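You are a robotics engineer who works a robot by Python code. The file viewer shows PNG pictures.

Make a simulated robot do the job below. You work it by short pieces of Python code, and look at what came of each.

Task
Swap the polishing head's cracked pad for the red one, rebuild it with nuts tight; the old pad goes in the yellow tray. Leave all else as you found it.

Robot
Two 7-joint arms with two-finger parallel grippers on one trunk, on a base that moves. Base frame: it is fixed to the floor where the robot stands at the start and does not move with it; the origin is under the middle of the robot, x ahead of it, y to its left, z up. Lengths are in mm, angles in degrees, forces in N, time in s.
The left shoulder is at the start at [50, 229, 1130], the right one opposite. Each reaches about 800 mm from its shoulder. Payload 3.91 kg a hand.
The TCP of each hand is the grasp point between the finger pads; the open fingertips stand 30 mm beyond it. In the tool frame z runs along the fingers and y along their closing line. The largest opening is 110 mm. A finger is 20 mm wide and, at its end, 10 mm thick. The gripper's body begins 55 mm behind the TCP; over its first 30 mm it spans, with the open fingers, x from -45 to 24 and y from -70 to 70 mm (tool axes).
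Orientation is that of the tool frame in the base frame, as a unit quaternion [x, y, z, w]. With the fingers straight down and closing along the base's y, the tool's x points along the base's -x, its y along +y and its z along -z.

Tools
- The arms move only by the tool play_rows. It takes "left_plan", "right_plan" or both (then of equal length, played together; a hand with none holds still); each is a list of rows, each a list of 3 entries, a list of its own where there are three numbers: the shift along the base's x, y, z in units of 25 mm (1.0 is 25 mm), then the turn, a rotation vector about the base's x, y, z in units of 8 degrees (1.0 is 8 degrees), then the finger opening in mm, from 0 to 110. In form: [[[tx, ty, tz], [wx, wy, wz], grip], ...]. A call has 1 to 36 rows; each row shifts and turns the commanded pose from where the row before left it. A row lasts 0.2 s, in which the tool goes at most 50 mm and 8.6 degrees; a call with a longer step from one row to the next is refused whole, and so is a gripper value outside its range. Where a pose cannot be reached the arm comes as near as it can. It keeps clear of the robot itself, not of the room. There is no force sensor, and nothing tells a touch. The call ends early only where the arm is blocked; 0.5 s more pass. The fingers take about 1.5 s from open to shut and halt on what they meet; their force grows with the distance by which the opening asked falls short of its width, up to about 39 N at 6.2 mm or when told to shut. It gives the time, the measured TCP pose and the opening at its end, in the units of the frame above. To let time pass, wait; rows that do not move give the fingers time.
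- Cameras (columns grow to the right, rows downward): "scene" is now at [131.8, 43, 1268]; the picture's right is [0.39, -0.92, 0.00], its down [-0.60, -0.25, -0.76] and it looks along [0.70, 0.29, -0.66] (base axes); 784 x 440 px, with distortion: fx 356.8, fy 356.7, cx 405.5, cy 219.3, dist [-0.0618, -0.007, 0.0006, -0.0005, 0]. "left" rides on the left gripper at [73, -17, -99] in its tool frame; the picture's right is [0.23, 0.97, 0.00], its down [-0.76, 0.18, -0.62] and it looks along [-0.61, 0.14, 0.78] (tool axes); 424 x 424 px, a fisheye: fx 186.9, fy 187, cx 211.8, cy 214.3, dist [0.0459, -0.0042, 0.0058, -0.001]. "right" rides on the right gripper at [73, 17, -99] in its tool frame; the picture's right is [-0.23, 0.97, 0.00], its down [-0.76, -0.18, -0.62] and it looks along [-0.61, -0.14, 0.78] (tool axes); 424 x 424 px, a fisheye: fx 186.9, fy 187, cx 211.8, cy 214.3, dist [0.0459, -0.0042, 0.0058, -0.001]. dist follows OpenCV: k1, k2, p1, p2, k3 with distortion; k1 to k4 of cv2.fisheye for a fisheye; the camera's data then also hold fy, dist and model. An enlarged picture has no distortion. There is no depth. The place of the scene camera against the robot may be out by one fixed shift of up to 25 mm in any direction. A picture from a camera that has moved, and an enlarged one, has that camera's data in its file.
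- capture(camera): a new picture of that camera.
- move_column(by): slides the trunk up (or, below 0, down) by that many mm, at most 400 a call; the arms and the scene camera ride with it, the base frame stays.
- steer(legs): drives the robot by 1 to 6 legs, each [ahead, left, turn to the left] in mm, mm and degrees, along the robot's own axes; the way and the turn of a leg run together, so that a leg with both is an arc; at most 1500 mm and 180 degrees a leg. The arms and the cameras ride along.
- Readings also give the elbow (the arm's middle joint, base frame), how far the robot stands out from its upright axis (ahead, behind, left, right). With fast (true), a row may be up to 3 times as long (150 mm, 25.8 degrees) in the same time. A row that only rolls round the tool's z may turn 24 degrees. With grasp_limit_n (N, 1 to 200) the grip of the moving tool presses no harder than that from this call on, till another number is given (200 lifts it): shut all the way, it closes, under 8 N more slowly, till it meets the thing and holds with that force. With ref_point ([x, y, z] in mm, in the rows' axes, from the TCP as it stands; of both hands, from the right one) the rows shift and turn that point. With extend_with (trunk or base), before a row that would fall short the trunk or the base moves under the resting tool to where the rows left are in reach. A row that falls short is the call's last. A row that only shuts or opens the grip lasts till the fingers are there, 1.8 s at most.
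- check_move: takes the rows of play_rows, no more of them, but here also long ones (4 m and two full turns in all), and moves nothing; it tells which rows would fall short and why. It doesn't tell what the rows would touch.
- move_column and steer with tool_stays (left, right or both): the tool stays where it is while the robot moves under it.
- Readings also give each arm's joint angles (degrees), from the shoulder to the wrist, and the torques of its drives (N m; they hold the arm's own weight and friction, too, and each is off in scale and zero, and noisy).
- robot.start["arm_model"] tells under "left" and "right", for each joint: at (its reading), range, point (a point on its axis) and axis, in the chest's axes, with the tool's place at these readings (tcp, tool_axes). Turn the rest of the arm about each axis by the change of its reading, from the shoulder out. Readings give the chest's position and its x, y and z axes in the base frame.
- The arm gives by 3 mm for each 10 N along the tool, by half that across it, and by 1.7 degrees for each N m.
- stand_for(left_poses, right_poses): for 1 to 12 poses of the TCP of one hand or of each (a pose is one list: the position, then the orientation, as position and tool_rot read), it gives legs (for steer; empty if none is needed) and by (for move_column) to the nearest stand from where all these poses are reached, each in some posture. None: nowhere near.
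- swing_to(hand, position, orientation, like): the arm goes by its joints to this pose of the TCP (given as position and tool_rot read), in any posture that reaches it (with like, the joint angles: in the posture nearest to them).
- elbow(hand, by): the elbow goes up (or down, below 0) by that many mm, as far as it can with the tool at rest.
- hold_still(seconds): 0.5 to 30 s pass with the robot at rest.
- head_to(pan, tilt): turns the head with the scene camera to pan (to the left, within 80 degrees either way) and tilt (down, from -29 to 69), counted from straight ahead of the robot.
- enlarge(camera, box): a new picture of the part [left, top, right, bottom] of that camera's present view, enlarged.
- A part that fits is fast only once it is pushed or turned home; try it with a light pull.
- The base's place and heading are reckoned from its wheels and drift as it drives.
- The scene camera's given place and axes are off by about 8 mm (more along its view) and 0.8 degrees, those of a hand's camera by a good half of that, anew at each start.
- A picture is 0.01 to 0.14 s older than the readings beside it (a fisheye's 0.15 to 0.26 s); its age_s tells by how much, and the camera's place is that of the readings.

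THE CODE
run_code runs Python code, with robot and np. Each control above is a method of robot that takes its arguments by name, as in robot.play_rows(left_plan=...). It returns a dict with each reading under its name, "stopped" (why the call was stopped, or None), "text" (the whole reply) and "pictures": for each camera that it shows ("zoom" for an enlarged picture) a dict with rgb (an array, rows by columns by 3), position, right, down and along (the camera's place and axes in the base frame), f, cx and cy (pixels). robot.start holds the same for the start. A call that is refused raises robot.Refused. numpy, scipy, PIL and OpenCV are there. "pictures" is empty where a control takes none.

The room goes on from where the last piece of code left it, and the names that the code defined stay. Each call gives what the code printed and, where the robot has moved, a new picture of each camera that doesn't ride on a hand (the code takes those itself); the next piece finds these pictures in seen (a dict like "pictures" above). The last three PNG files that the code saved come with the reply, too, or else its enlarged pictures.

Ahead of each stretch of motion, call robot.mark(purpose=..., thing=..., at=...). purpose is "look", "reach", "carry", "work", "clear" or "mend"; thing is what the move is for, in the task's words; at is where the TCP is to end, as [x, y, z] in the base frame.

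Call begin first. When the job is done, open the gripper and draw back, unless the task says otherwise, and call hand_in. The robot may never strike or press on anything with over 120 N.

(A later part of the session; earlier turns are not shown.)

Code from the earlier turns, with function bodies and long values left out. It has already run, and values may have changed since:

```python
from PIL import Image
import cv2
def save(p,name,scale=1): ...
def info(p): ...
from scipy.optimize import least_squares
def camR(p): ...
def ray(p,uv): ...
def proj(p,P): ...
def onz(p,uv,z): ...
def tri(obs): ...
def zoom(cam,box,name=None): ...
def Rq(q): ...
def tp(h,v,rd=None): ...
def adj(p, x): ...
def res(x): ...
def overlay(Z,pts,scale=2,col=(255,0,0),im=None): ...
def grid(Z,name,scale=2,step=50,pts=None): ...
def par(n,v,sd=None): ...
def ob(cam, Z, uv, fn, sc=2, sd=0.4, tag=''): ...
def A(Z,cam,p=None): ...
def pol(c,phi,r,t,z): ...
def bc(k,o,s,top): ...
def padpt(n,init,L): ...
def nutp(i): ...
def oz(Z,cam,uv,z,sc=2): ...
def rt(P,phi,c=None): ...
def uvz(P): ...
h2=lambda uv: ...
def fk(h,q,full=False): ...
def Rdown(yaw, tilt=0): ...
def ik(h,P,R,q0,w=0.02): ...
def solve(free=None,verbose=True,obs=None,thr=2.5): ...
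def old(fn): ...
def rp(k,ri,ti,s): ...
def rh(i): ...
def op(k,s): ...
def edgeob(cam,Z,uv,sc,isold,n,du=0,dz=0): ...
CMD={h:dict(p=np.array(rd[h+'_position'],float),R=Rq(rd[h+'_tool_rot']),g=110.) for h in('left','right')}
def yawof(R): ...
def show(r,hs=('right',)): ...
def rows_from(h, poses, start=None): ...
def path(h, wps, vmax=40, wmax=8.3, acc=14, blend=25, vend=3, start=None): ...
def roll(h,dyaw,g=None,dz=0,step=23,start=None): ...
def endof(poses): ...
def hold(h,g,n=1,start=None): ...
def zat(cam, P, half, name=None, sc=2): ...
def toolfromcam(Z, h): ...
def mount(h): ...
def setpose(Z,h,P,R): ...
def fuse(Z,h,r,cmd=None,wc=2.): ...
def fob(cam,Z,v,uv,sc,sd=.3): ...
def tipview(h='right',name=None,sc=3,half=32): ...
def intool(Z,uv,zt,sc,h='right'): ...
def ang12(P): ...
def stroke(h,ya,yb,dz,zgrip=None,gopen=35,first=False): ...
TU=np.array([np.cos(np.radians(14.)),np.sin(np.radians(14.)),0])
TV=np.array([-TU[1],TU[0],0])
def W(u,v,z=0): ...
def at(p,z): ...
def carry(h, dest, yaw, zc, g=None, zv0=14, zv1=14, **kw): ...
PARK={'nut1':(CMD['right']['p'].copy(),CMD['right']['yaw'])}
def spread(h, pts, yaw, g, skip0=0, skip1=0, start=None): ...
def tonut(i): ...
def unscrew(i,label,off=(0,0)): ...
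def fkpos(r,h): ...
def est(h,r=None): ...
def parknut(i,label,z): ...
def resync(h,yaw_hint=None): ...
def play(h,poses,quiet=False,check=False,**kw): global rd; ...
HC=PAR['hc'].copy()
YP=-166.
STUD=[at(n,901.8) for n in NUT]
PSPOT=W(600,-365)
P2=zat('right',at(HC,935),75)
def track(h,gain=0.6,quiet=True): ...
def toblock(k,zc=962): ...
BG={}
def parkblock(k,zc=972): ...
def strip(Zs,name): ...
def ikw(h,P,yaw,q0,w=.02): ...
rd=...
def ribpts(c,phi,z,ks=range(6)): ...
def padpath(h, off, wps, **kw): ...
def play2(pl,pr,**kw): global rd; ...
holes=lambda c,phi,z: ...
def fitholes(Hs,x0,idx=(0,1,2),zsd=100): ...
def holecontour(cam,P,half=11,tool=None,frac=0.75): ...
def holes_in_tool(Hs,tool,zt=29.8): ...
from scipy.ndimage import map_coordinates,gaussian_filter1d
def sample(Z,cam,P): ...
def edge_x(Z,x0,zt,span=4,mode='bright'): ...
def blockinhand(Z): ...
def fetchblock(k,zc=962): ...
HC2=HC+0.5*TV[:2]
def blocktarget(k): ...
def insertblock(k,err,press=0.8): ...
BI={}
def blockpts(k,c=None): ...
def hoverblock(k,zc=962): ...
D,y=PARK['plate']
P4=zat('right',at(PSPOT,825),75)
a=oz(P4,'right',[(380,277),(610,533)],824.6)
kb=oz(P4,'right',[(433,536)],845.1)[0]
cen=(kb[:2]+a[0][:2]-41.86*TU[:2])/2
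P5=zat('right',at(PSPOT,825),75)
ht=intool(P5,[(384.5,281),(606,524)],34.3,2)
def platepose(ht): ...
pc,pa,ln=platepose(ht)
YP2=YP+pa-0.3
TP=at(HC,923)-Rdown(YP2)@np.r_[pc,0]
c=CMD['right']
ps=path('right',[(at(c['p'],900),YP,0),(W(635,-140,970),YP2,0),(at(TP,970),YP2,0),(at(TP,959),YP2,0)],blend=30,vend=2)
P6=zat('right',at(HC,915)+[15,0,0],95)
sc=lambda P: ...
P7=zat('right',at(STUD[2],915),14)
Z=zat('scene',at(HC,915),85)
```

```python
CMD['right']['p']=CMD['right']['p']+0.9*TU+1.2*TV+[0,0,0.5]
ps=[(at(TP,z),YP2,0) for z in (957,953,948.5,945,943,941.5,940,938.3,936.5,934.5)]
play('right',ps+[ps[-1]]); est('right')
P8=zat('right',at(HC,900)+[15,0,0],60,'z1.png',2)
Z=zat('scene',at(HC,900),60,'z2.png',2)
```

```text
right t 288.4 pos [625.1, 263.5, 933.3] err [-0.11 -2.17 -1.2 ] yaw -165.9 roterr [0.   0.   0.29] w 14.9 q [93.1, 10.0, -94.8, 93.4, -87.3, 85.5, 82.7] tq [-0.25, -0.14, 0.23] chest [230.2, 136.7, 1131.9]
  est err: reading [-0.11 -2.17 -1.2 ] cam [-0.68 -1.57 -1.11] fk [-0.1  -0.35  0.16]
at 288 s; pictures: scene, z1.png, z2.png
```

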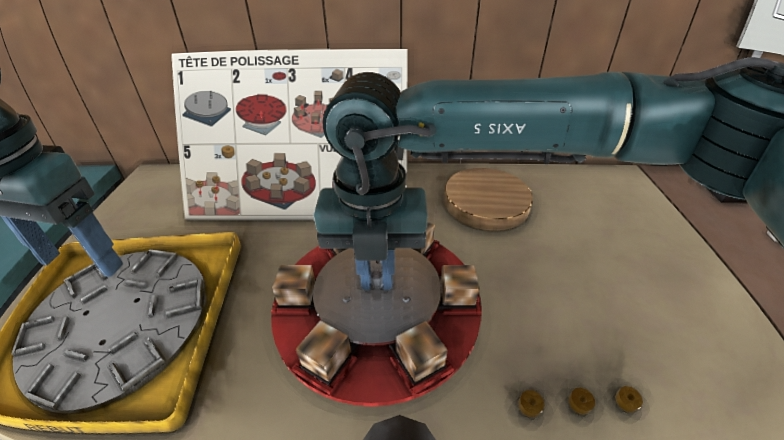

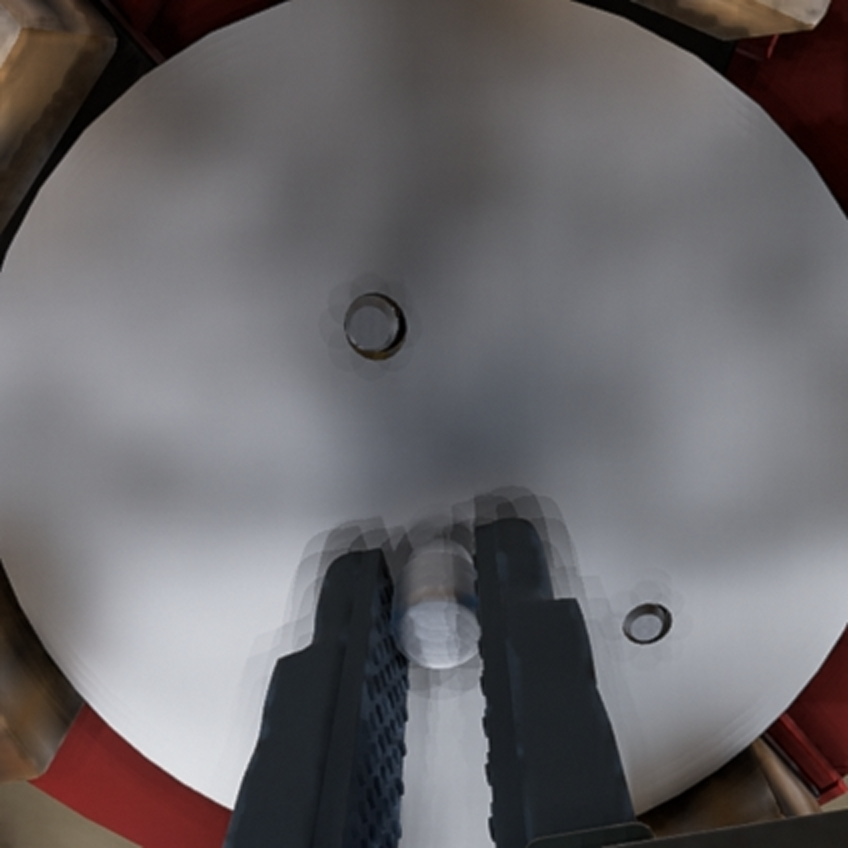

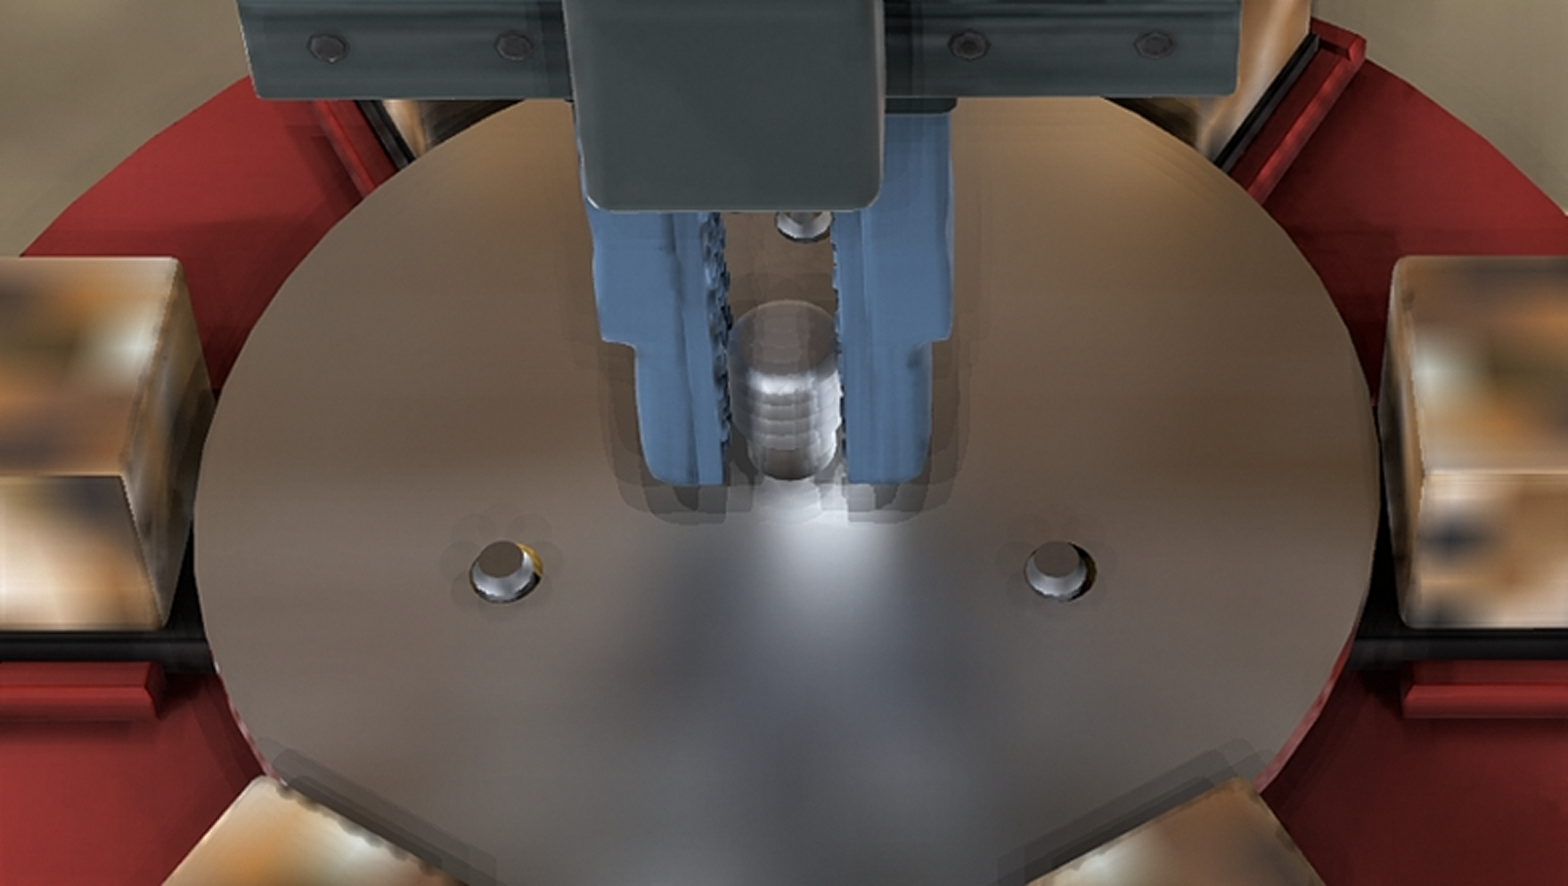

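```python
T=TP+0.4*TV
ps=[(at(T,z),YP2,0) for z in (932,928.5,925.5,923.5,922.3)]
play('right',ps); est('right')
robot.mark(purpose='clear',thing='clamp plate',at=CMD['right']['p'].tolist())
play('right',hold('right',30,1),quiet=True); track('right',0.4)
def tospot(i,label,yaw=-46):
    c=CMD['right']; D=PARK['nut%d'%i][0]
    robot.mark(purpose='reach',thing=label,at=at(D,854.7).tolist())
    ps=path('right',spread('right',[at(c['p'],964),W(580,-55,964),at(D,905),at(D,874)],yaw,36,1,1),blend=22,wmax=8.4,acc=18)
    play('right',ps+hold('right',36,2,endof(ps))); est('right')
    Z=zat('right',at(D,835.5),28); fuse(Z,'right',rd,CMD['right']['p'],1)
    Image.fromarray(overlay(A(Z,'right'),[at(D,835.5)],2,(0,255,0))).save('z1.png'); return Z
NZ=tospot(2,'first nut')
Z=zat('scene',at(HC,890),90); Image.fromarray(overlay(A(Z,'scene'),STUD+[at(HC,909.2)]+[at(s,888.8) for s in STUD]+[pol(HC,a,79.5,0,888.8) for a in range(0,360,15)],2,(0,255,0))).save('z2.png')
```

```text
right t 289.6 pos [623.7, 265.3, 923.3] err [-1.42 -0.76  1.  ] yaw -165.9 roterr [0.   0.   0.29] w 14.9 q [92.1, 9.7, -95.6, 93.3, -88.4, 84.6, 82.8] tq [-0.23, -0.27, 0.18] chest [230.1, 136.6, 1132.0]
  est err: reading [-1.42 -0.76  1.  ] cam [-1.44 -0.47  1.76] fk [-1.09  0.27  1.66]
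right t 294.5 pos [552.2, 59.2, 873.5] err [-0.55 -1.57 -0.5 ] yaw -46.0 roterr [0.3  0.12 0.1 ] w 35.8 q [82.7, 48.4, -99.1, 136.0, -103.9, 83.3, -31.6] tq [-0.1, -0.12, 0.24] chest [229.9, 135.9, 1134.4]
  est err: reading [-0.55 -1.57 -0.5 ] cam [-2.4  -0.44 -1.16] fk [-1.66 -1.24  0.41]
at 295 s; pictures: scene, z1.png, z2.png
```

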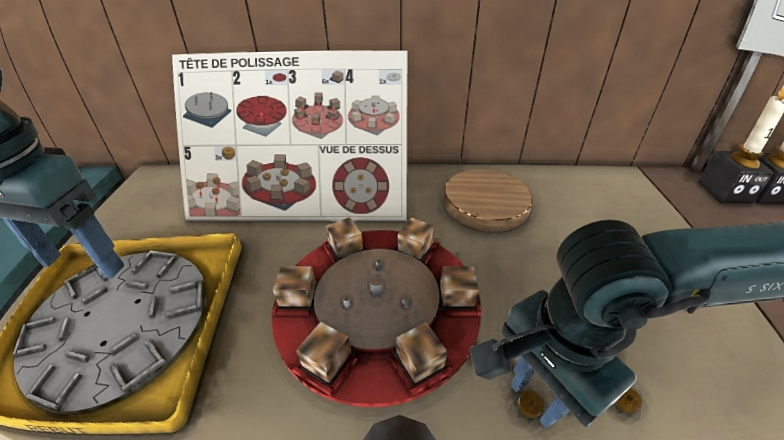

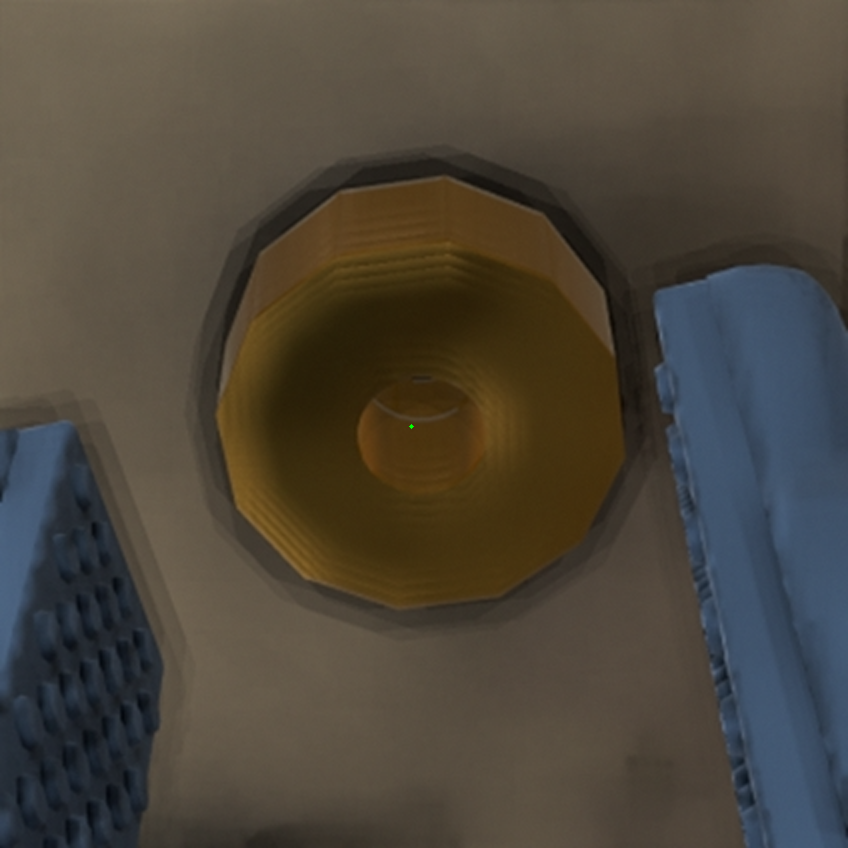

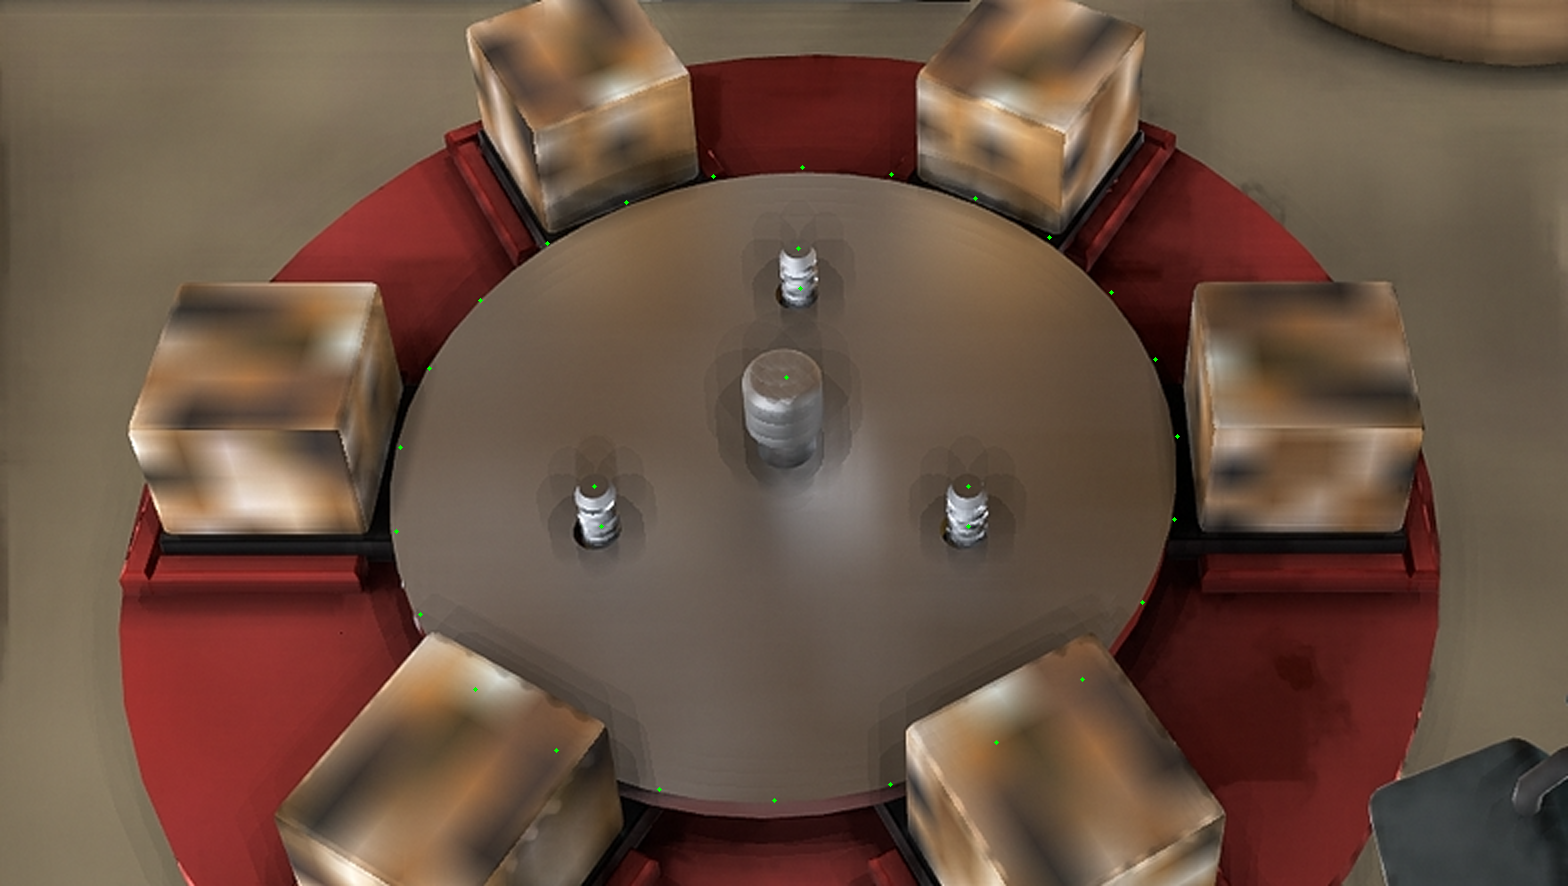

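```python
def gripnut(Z,cen,verts):
    N=oz(Z,'right',[cen],835.5)[0]; V=oz(Z,'right',verts,835.5)
    a=np.degrees(np.angle(np.exp(12j*np.arctan2(V[:,1]-N[1],V[:,0]-N[0])).mean()))/12
    y0=CMD['right']['yaw']; y=y0+((a-15-y0+15)%30-15); print('nut',N,'radii',np.linalg.norm(V-N,axis=1),'yaw',y)
    CMD['right']['p']=Z['tool'][0].copy()
    play('right',path('right',[(at(N,854.9),y,36)],vmax=10,acc=8),quiet=True)
    play('right',hold('right',0,2)); return tipview(name='z1.png',sc=2)
NG=gripnut(NZ,(421,435),[(216,414),(237,510),(305,578),(401,608),(502,596),(584,541),(625,455)])
```

```text
nut [553.67  60.53 835.5 ] radii [13.93 14.06 14.04 13.98 14.16 14.21 14.06] yaw -50.30530144521968
right t 296.5 pos [552.7, 60.7, 855.4] err [-0.97  0.17  0.5 ] yaw -50.3 roterr [ 0.15  0.06 -0.01] w 25.9 q [81.2, 47.9, -101.5, 134.4, -106.8, 81.3, -27.7] tq [-0.18, -0.16, 0.26] chest [230.9, 135.3, 1132.5]
at 297 s; pictures: scene, z1.png
```

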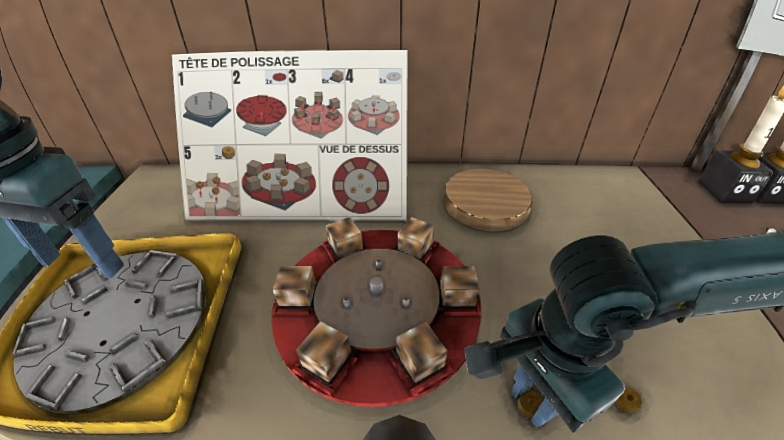

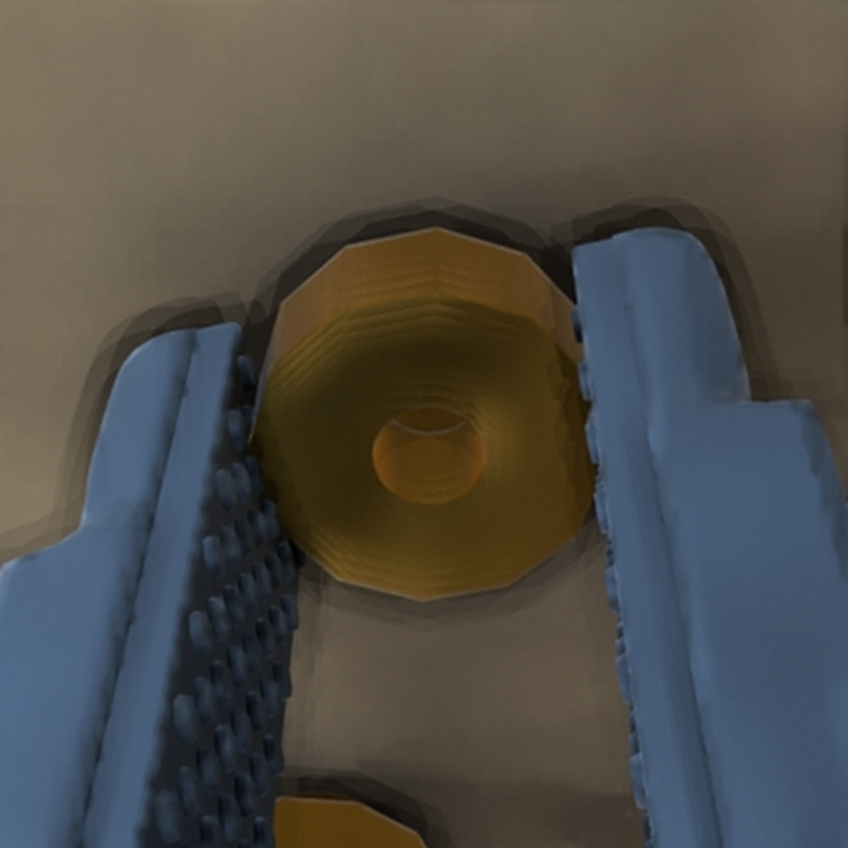

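```python
def hovernut(i,label,nh,ya):
    c=CMD['right']; T=at(STUD[i],942.3)-Rdown(ya)@np.r_[nh[:2],0]
    robot.mark(purpose='carry',thing=label,at=at(T,928).tolist())
    ps=path('right',spread('right',[at(c['p'],905),W(585,-55,972),at(T,972),T],ya,0,1,1),blend=22,wmax=8.4,acc=18,vend=2)
    play('right',ps+hold('right',0,2,endof(ps))); est('right')
    Z=zat('right',at(HC,900),62); fuse(Z,'right',rd,None)
    Image.fromarray(overlay(A(Z,'right'),STUD+[at(HC2,909.2)],3,(0,255,0))).save('z1.png')
    S=zat('scene',at(STUD[i],900)*.6+at(HC,900)*.4,50)
    Image.fromarray(overlay(A(S,'scene'),STUD+[at(HC2,909.2)]+[Z['tool'][0]+Z['tool'][1]@[x,s_*13.7,29.3] for x in(-9.8,9.8) for s_ in(-1,1)],2,(0,255,0))).save('z2.png')
    print('readings - hover',Z['tool'][0]-T); return Z,S,T
nh=intool(NG,[(429,456)],19.4,2)[0]; print(nh)
track('right',0.4)
YA={2:70.,0:80.,1:80.}
HN=hovernut(2,'first nut',nh,YA[2])
```

```text
[-0.28 -0.14 19.4 ]
right t 300.8 pos [667.6, 274.9, 942.5] err [ 1.14 -0.74  0.2 ] yaw 70.0 roterr [-0.13  0.19  0.05] w 25.9 q [89.9, 7.8, -89.8, 82.4, -90.0, 90.3, -161.9] tq [-0.09, -0.11, 0.25] chest [230.4, 136.3, 1132.2]
  est err: reading [ 1.14 -0.74  0.2 ] cam [ 1.91  0.72 -0.03] fk [1.59 0.36 0.26]
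readings - hover [ 1.53 -0.01  0.08]
at 301 s; pictures: scene, z1.png, z2.png
```

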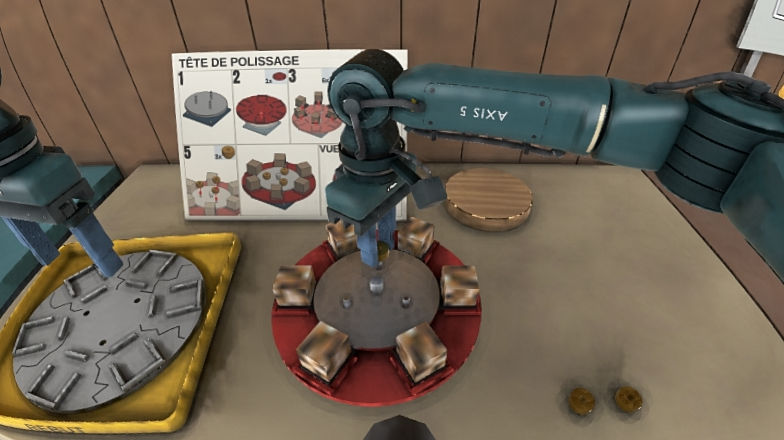

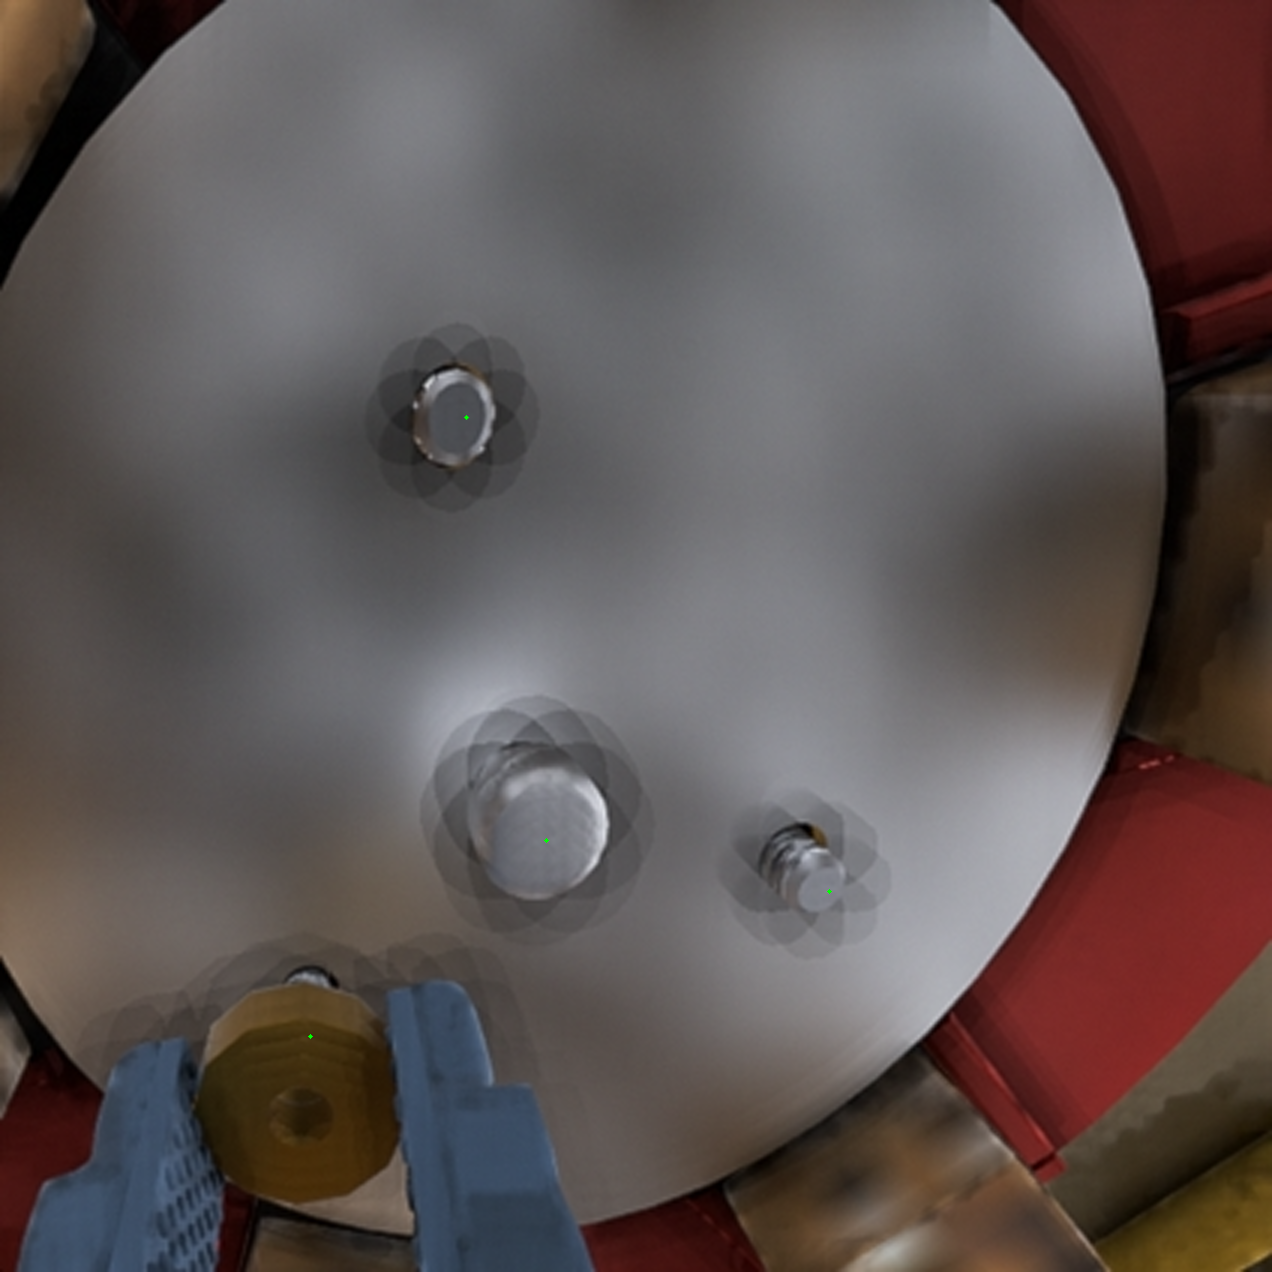

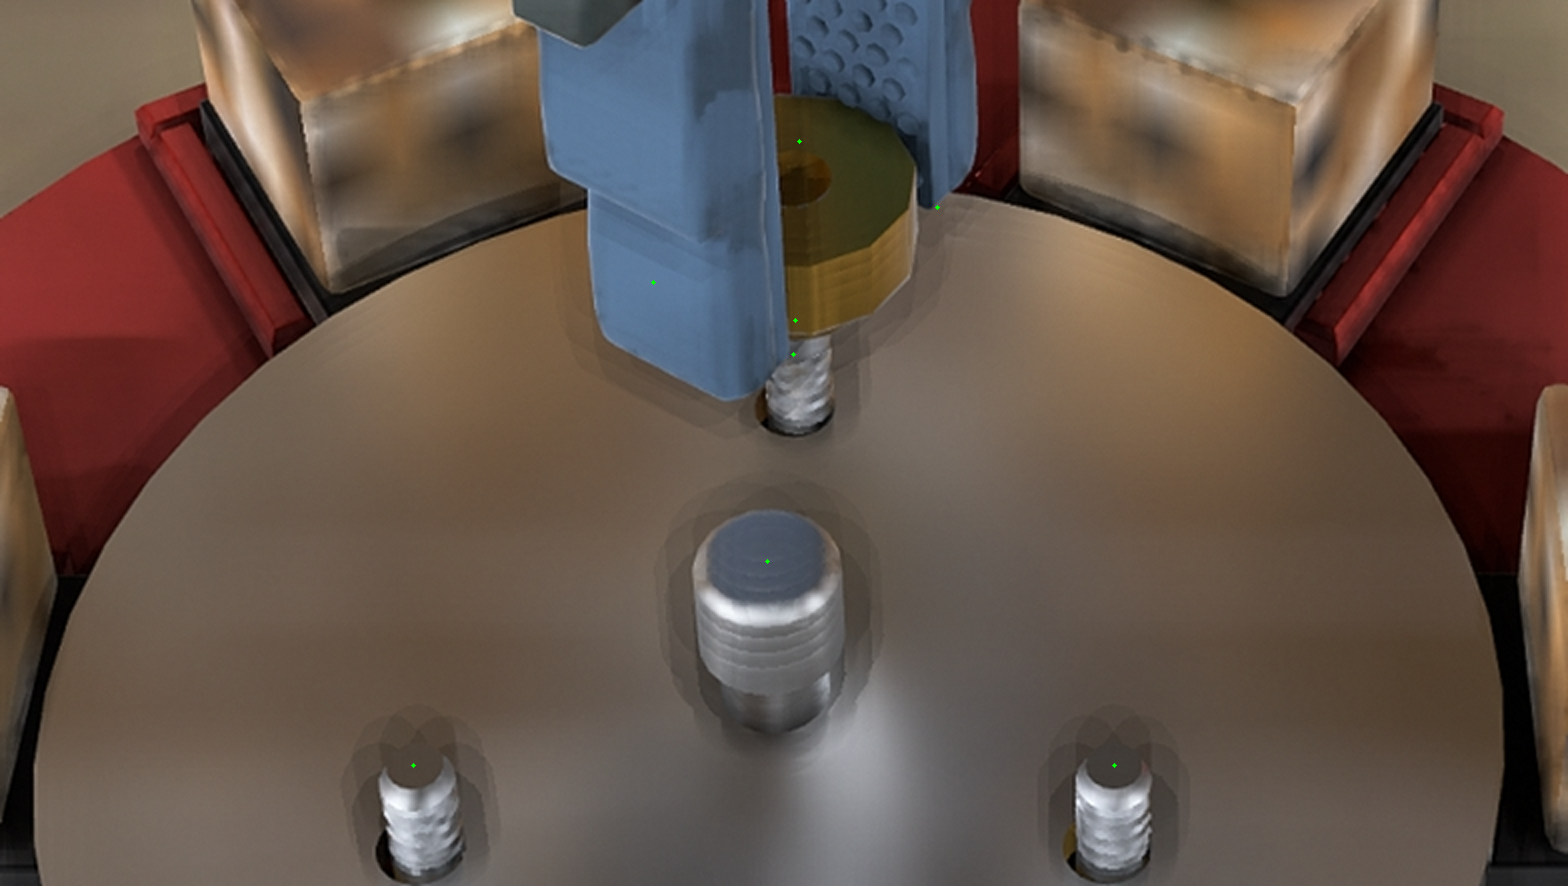

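```python
def locate(Z,T,obs):
    d=np.array([oz(Z,'right',[uv],901.8,3)[0]-STUD[j] for j,uv in obs.items()]); print('studs seen - model',d[:,:2])
    e=Z['tool'][0]-T-d.mean(0); print('hand error',e); return e
def seatnut(T,e,ya):
    CMD['right']['p']=CMD['right']['p']+e
    ps=[(at(T,z),ya,0) for z in (941,939.5,938,936.5,934.5,932,929.5,927.8,926.6)]
    play('right',ps+[ps[-1]]); est('right')
    return tipview(name='z1.png',sc=2)
Z,S,T=HN
e=locate(Z,T,{1:(456,418),0:(821,888)})
K0=seatnut(T,e,YA[2])
S=zat('scene',at(STUD[2],898),25,'z2.png',1)
```

```text
studs seen - model [[ 0.89 -0.44]
 [ 0.74 -0.92]]
hand error [0.71 0.67 0.08]
right t 302.9 pos [665.9, 275.9, 926.3] err [-0.56  0.26 -0.3 ] yaw 70.0 roterr [-0.13  0.19  0.05] w 25.5 q [88.5, 7.8, -90.9, 82.6, -91.2, 88.9, -161.6] tq [-0.06, 0.08, 0.22] chest [230.6, 136.6, 1132.2]
  est err: reading [-0.56  0.26 -0.3 ] cam [ 0.65 -0.83 -1.33] fk [ 0.43  0.41 -0.15]
at 303 s; pictures: scene, z1.png, z2.png
```

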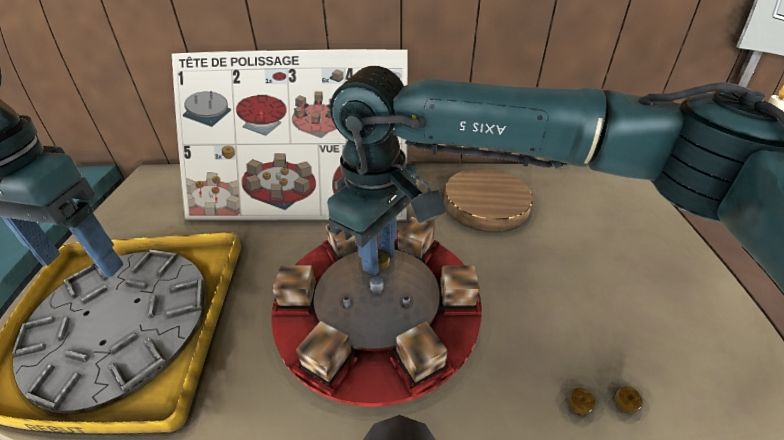

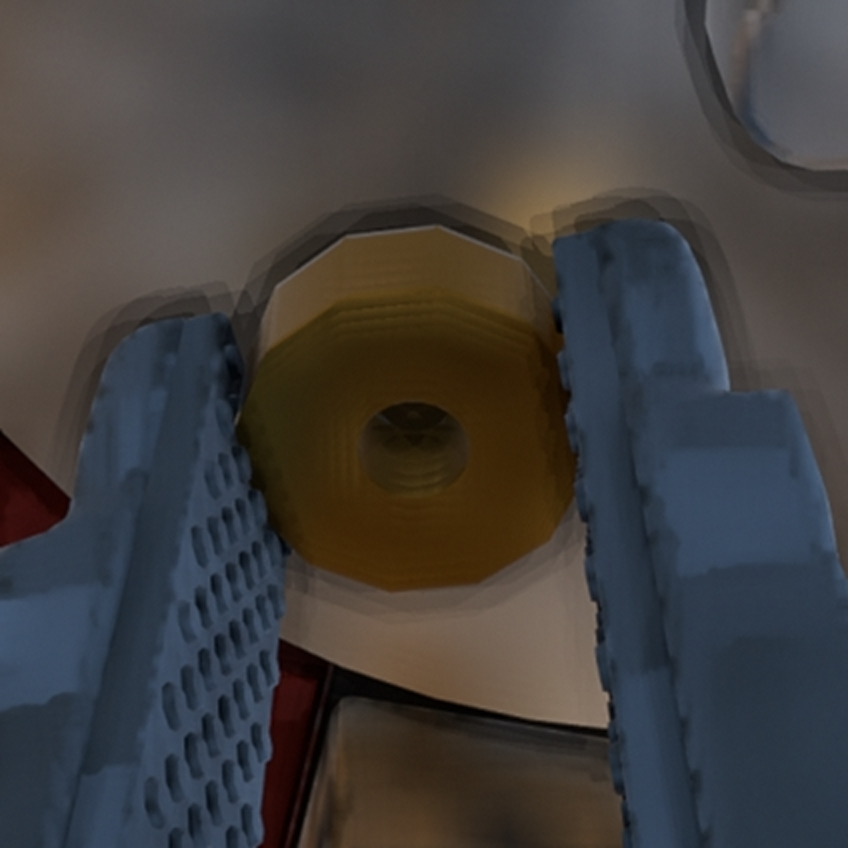

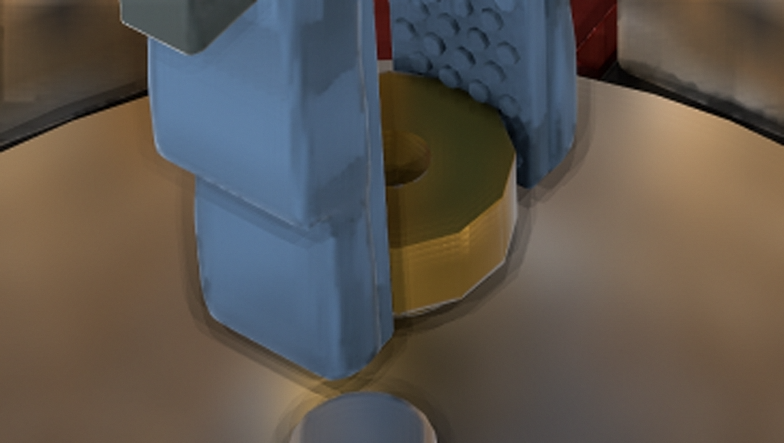

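```python
def nutz(S,uv,i,sc=1):
    Sa=A(S,'scene'); d=ray(Sa,(np.array(uv)+.5)/sc-.5)[0]; o=Sa['position']; t=((STUD[i]-o)[:2]@d[:2])/(d[:2]@d[:2]); return (o+d*t)[2]
print('nut top',nutz(S,(400,157),2))
YB={2:-254.,0:-244.,1:-246.}
robot.mark(purpose='work',thing='first nut',at=at(STUD[2],924).tolist())
ps=roll('right',-20,step=10,dz=-0.3); ps+=roll('right',YB[2]-YA[2]+20,dz=-1.2,start=endof(ps))
play('right',ps+hold('right',0,2,endof(ps))); est('right')
K1=tipview(name='z1.png',sc=2)
S=zat('scene',at(STUD[2],898),25,'z2.png',1)
```

```text
nut top 908.5369060468016
right t 306.6 pos [666.8, 274.7, 926.5] err [ 0.34 -0.94  1.4 ] yaw -254.0 roterr [-0.09  0.07 -0.22] w 25.5 q [87.8, 7.9, -89.7, 82.9, -92.2, 89.7, 162.8] tq [0.15, 0.33, 0.29] chest [229.4, 136.1, 1131.1]
  est err: reading [ 0.34 -0.94  1.4 ] cam [-0.36 -0.11 -1.26] fk [-1.12  0.25  1.9 ]
at 307 s; pictures: scene, z1.png, z2.png
```

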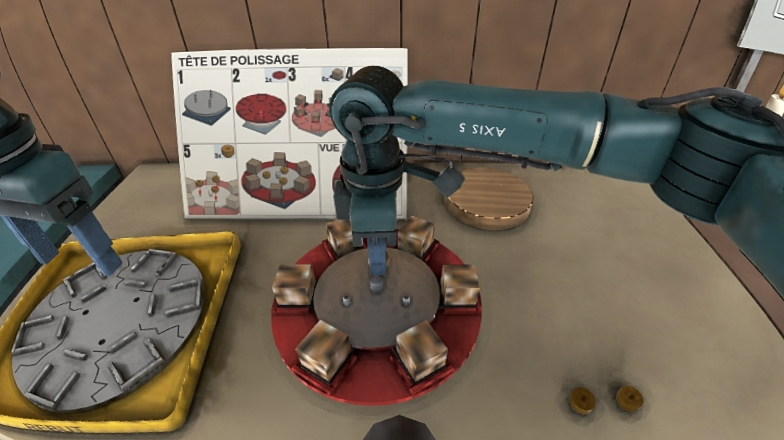

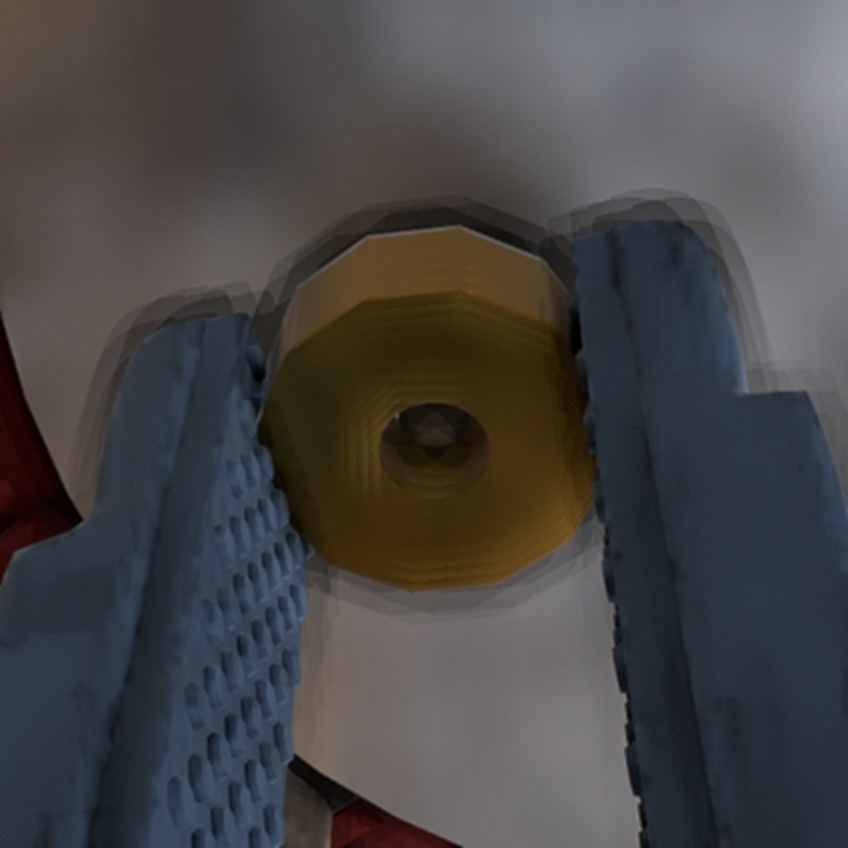

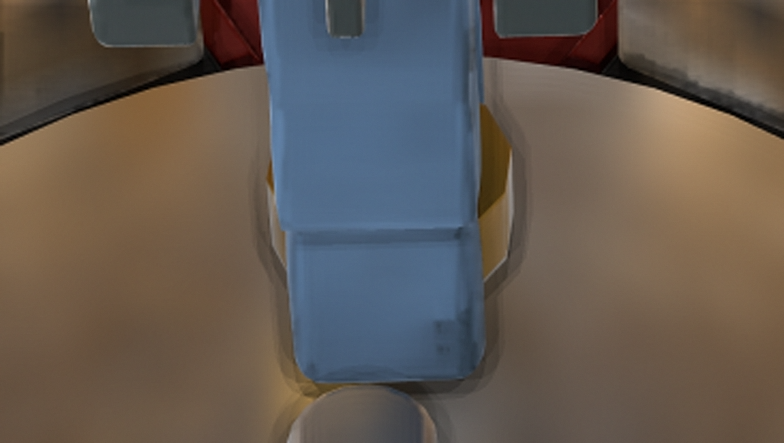

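```python
def cw(i,z,amount=None,dz=-1.15):
    ya=YA[i]; yb=YB[i] if amount is None else ya-amount
    play('right',stroke('right',ya,yb,dz,zgrip=z)+[]); return tipview()
K2=cw(2,925.6); K3=cw(2,924.5)
Image.fromarray(np.hstack([cv2.resize(np.ascontiguousarray(z['rgb']),None,fx=2,fy=2,interpolation=cv2.INTER_CUBIC) for z in (K2,K3)])).save('z1.png')
```

```text
right t 314.6 pos [667.7, 275.6, 924.0] err [ 1.24 -0.04 -0.45] yaw -254.0 roterr [-0.32 -0.05 -0.15] w 25.5 q [88.0, 7.8, -90.6, 82.6, -91.9, 89.2, 162.7] tq [-0.29, 0.31, 0.24] chest [229.7, 136.3, 1130.2]
right t 322.6 pos [666.5, 275.1, 923.1] err [ 0.04 -0.54 -0.25] yaw -254.0 roterr [-0.28 -0.37 -0.06] w 25.3 q [88.3, 8.0, -90.7, 83.0, -91.8, 89.1, 162.7] tq [0.44, 0.1, 0.17] chest [231.4, 134.9, 1128.4]
at 323 s; pictures: scene, z1.png
```

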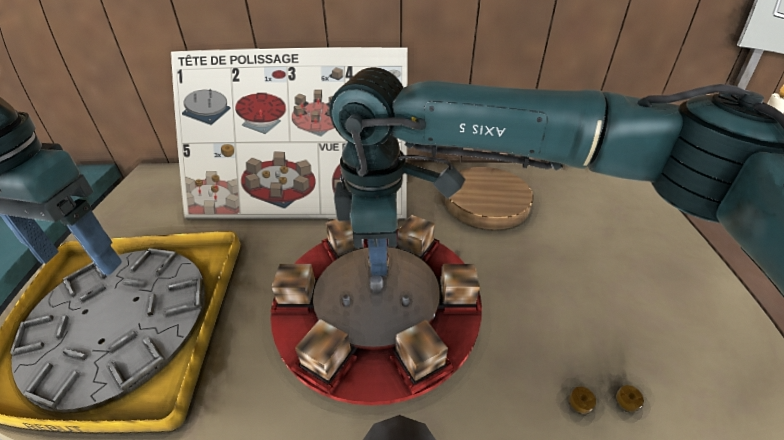

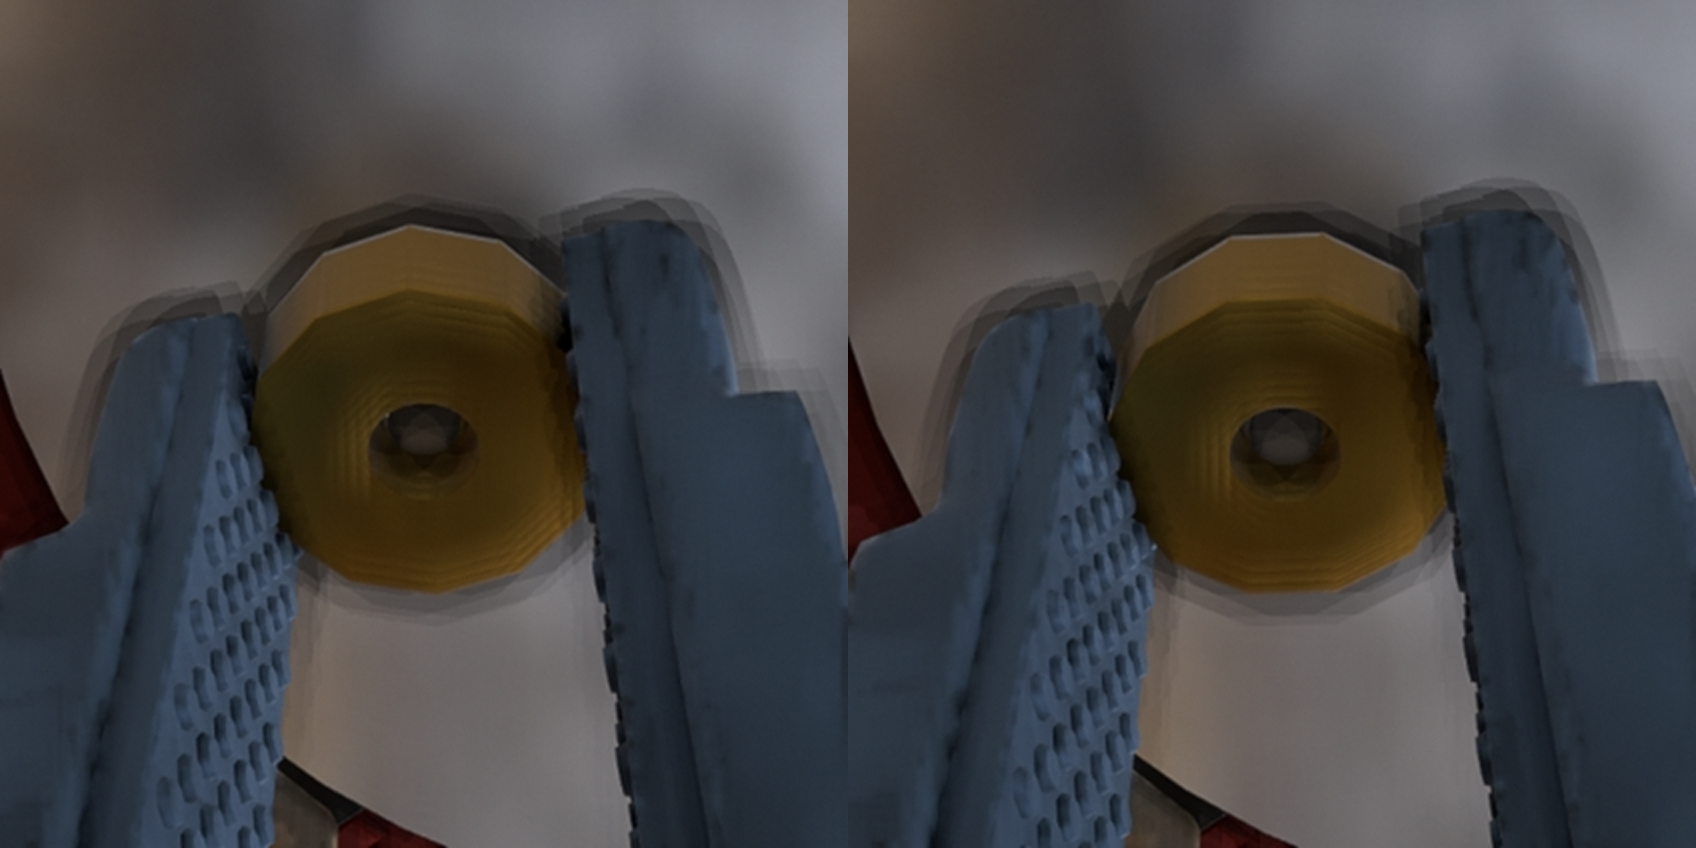

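```python
ps=stroke('right',-20.,-120.,-0.35,zgrip=923.6)
play('right',ps); Ks=[tipview()]
def tight_step(d=20):
    ps=roll('right',-d,step=10,dz=-0.05); play('right',ps+hold('right',0,1,endof(ps))); return tipview()
for j in range(6):
    if abs(rd['right_joint torques'][6]-0.22)>0.25: break
    Ks.append(tight_step())
strip(Ks[-4:],'z1.png')
```

```text
right t 327.6 pos [666.3, 273.7, 922.7] err [-0.16 -1.94 -0.55] yaw -120.0 roterr [-0.04 -0.16  0.93] w 26.3 q [88.3, 8.1, -90.8, 83.1, -91.7, 88.8, 27.7] tq [-0.04, -0.08, 0.78] chest [231.2, 134.7, 1128.4]
at 328 s; pictures: scene, z1.png
```

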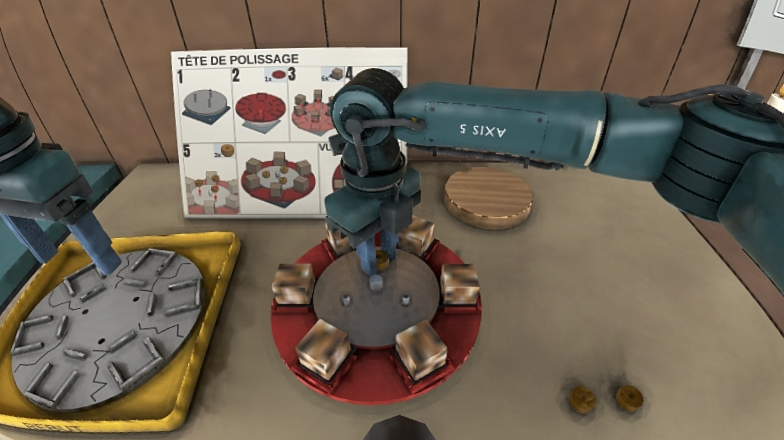

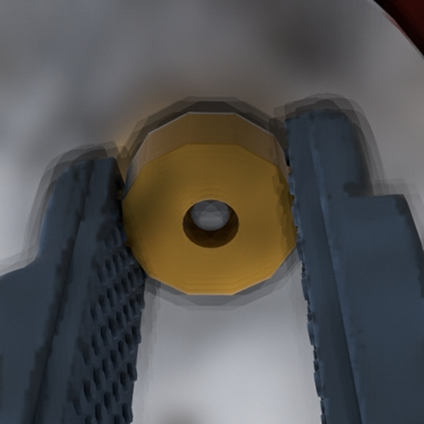

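```python
def nutangle(i):
    # world angle (mod 30) of the nut's corners, from the outline of its top face on the far side
    Z=tipview(half=24); P,R=Z['tool']; zt=P[2]-904.9
    best=None
    angs=np.radians(np.arange(128,233,1.5)); rs=np.arange(10.5,17.5,.05)
    c=((STUD[i]-P)@R)[:2]*0
    G=np.stack([c[0]+rs[None]*np.cos(angs)[:,None],c[1]+rs[None]*np.sin(angs)[:,None],np.full((len(angs),len(rs)),zt)],-1)
    S_=sample(Z,'right',P+G@R.T); f=(S_[...,0]-S_[...,2])/(S_.sum(-1)+10)
    g=-gaussian_filter1d(f,3,axis=1,order=1); r=rs[np.argmax(g,1)]
    ok=g.max(1)>0.3*np.median(g.max(1)); X=np.c_[r*np.cos(angs),r*np.sin(angs)][ok]
    def res(x,a0):
        d=X-x[:2]; a=(np.arctan2(d[:,1],d[:,0])-a0)%(np.pi/6)-np.pi/12
        return np.hypot(*d.T)*np.cos(a)-13.52
    out=[(least_squares(res,[0,0],args=(np.radians(a),),loss='soft_l1',f_scale=.05).cost,a) for a in np.arange(0,30,1.)]
    a=min(out)[1]; w=(yawof(R)+180-a)%30
    print('  nut angle in tool',a,'world %.1f'%w,'fit %.3f vs worst %.3f'%(min(out)[0],max(out)[0]),'torque',rd['right_joint torques'][6]); return Z
Z1=nutangle(2); tight_step(20); Z2=nutangle(2)
Image.fromarray(np.hstack([cv2.resize(np.ascontiguousarray(z['rgb']),None,fx=2,fy=2,interpolation=cv2.INTER_CUBIC) for z in (Z1,Z2)])).save('z1.png')
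S=zat('scene',at(STUD[2],898),25,'z2.png',1)
```

```text
nut angle in tool 29.0 world 1.9 fit 0.083 vs worst 0.654 torque 0.78
right t 328.3 pos [666.2, 274.0, 922.7] err [-0.26 -1.64 -0.5 ] yaw -140.0 roterr [-0.08  0.22  0.6 ] w 26.7 q [88.4, 8.0, -91.4, 82.8, -91.3, 88.2, 47.8] tq [-0.5, -0.04, 0.38] chest [229.6, 135.5, 1130.9]
  nut angle in tool 14.0 world 26.7 fit 0.034 vs worst 0.700 torque 0.38
at 328 s; pictures: scene, z1.png, z2.png
```

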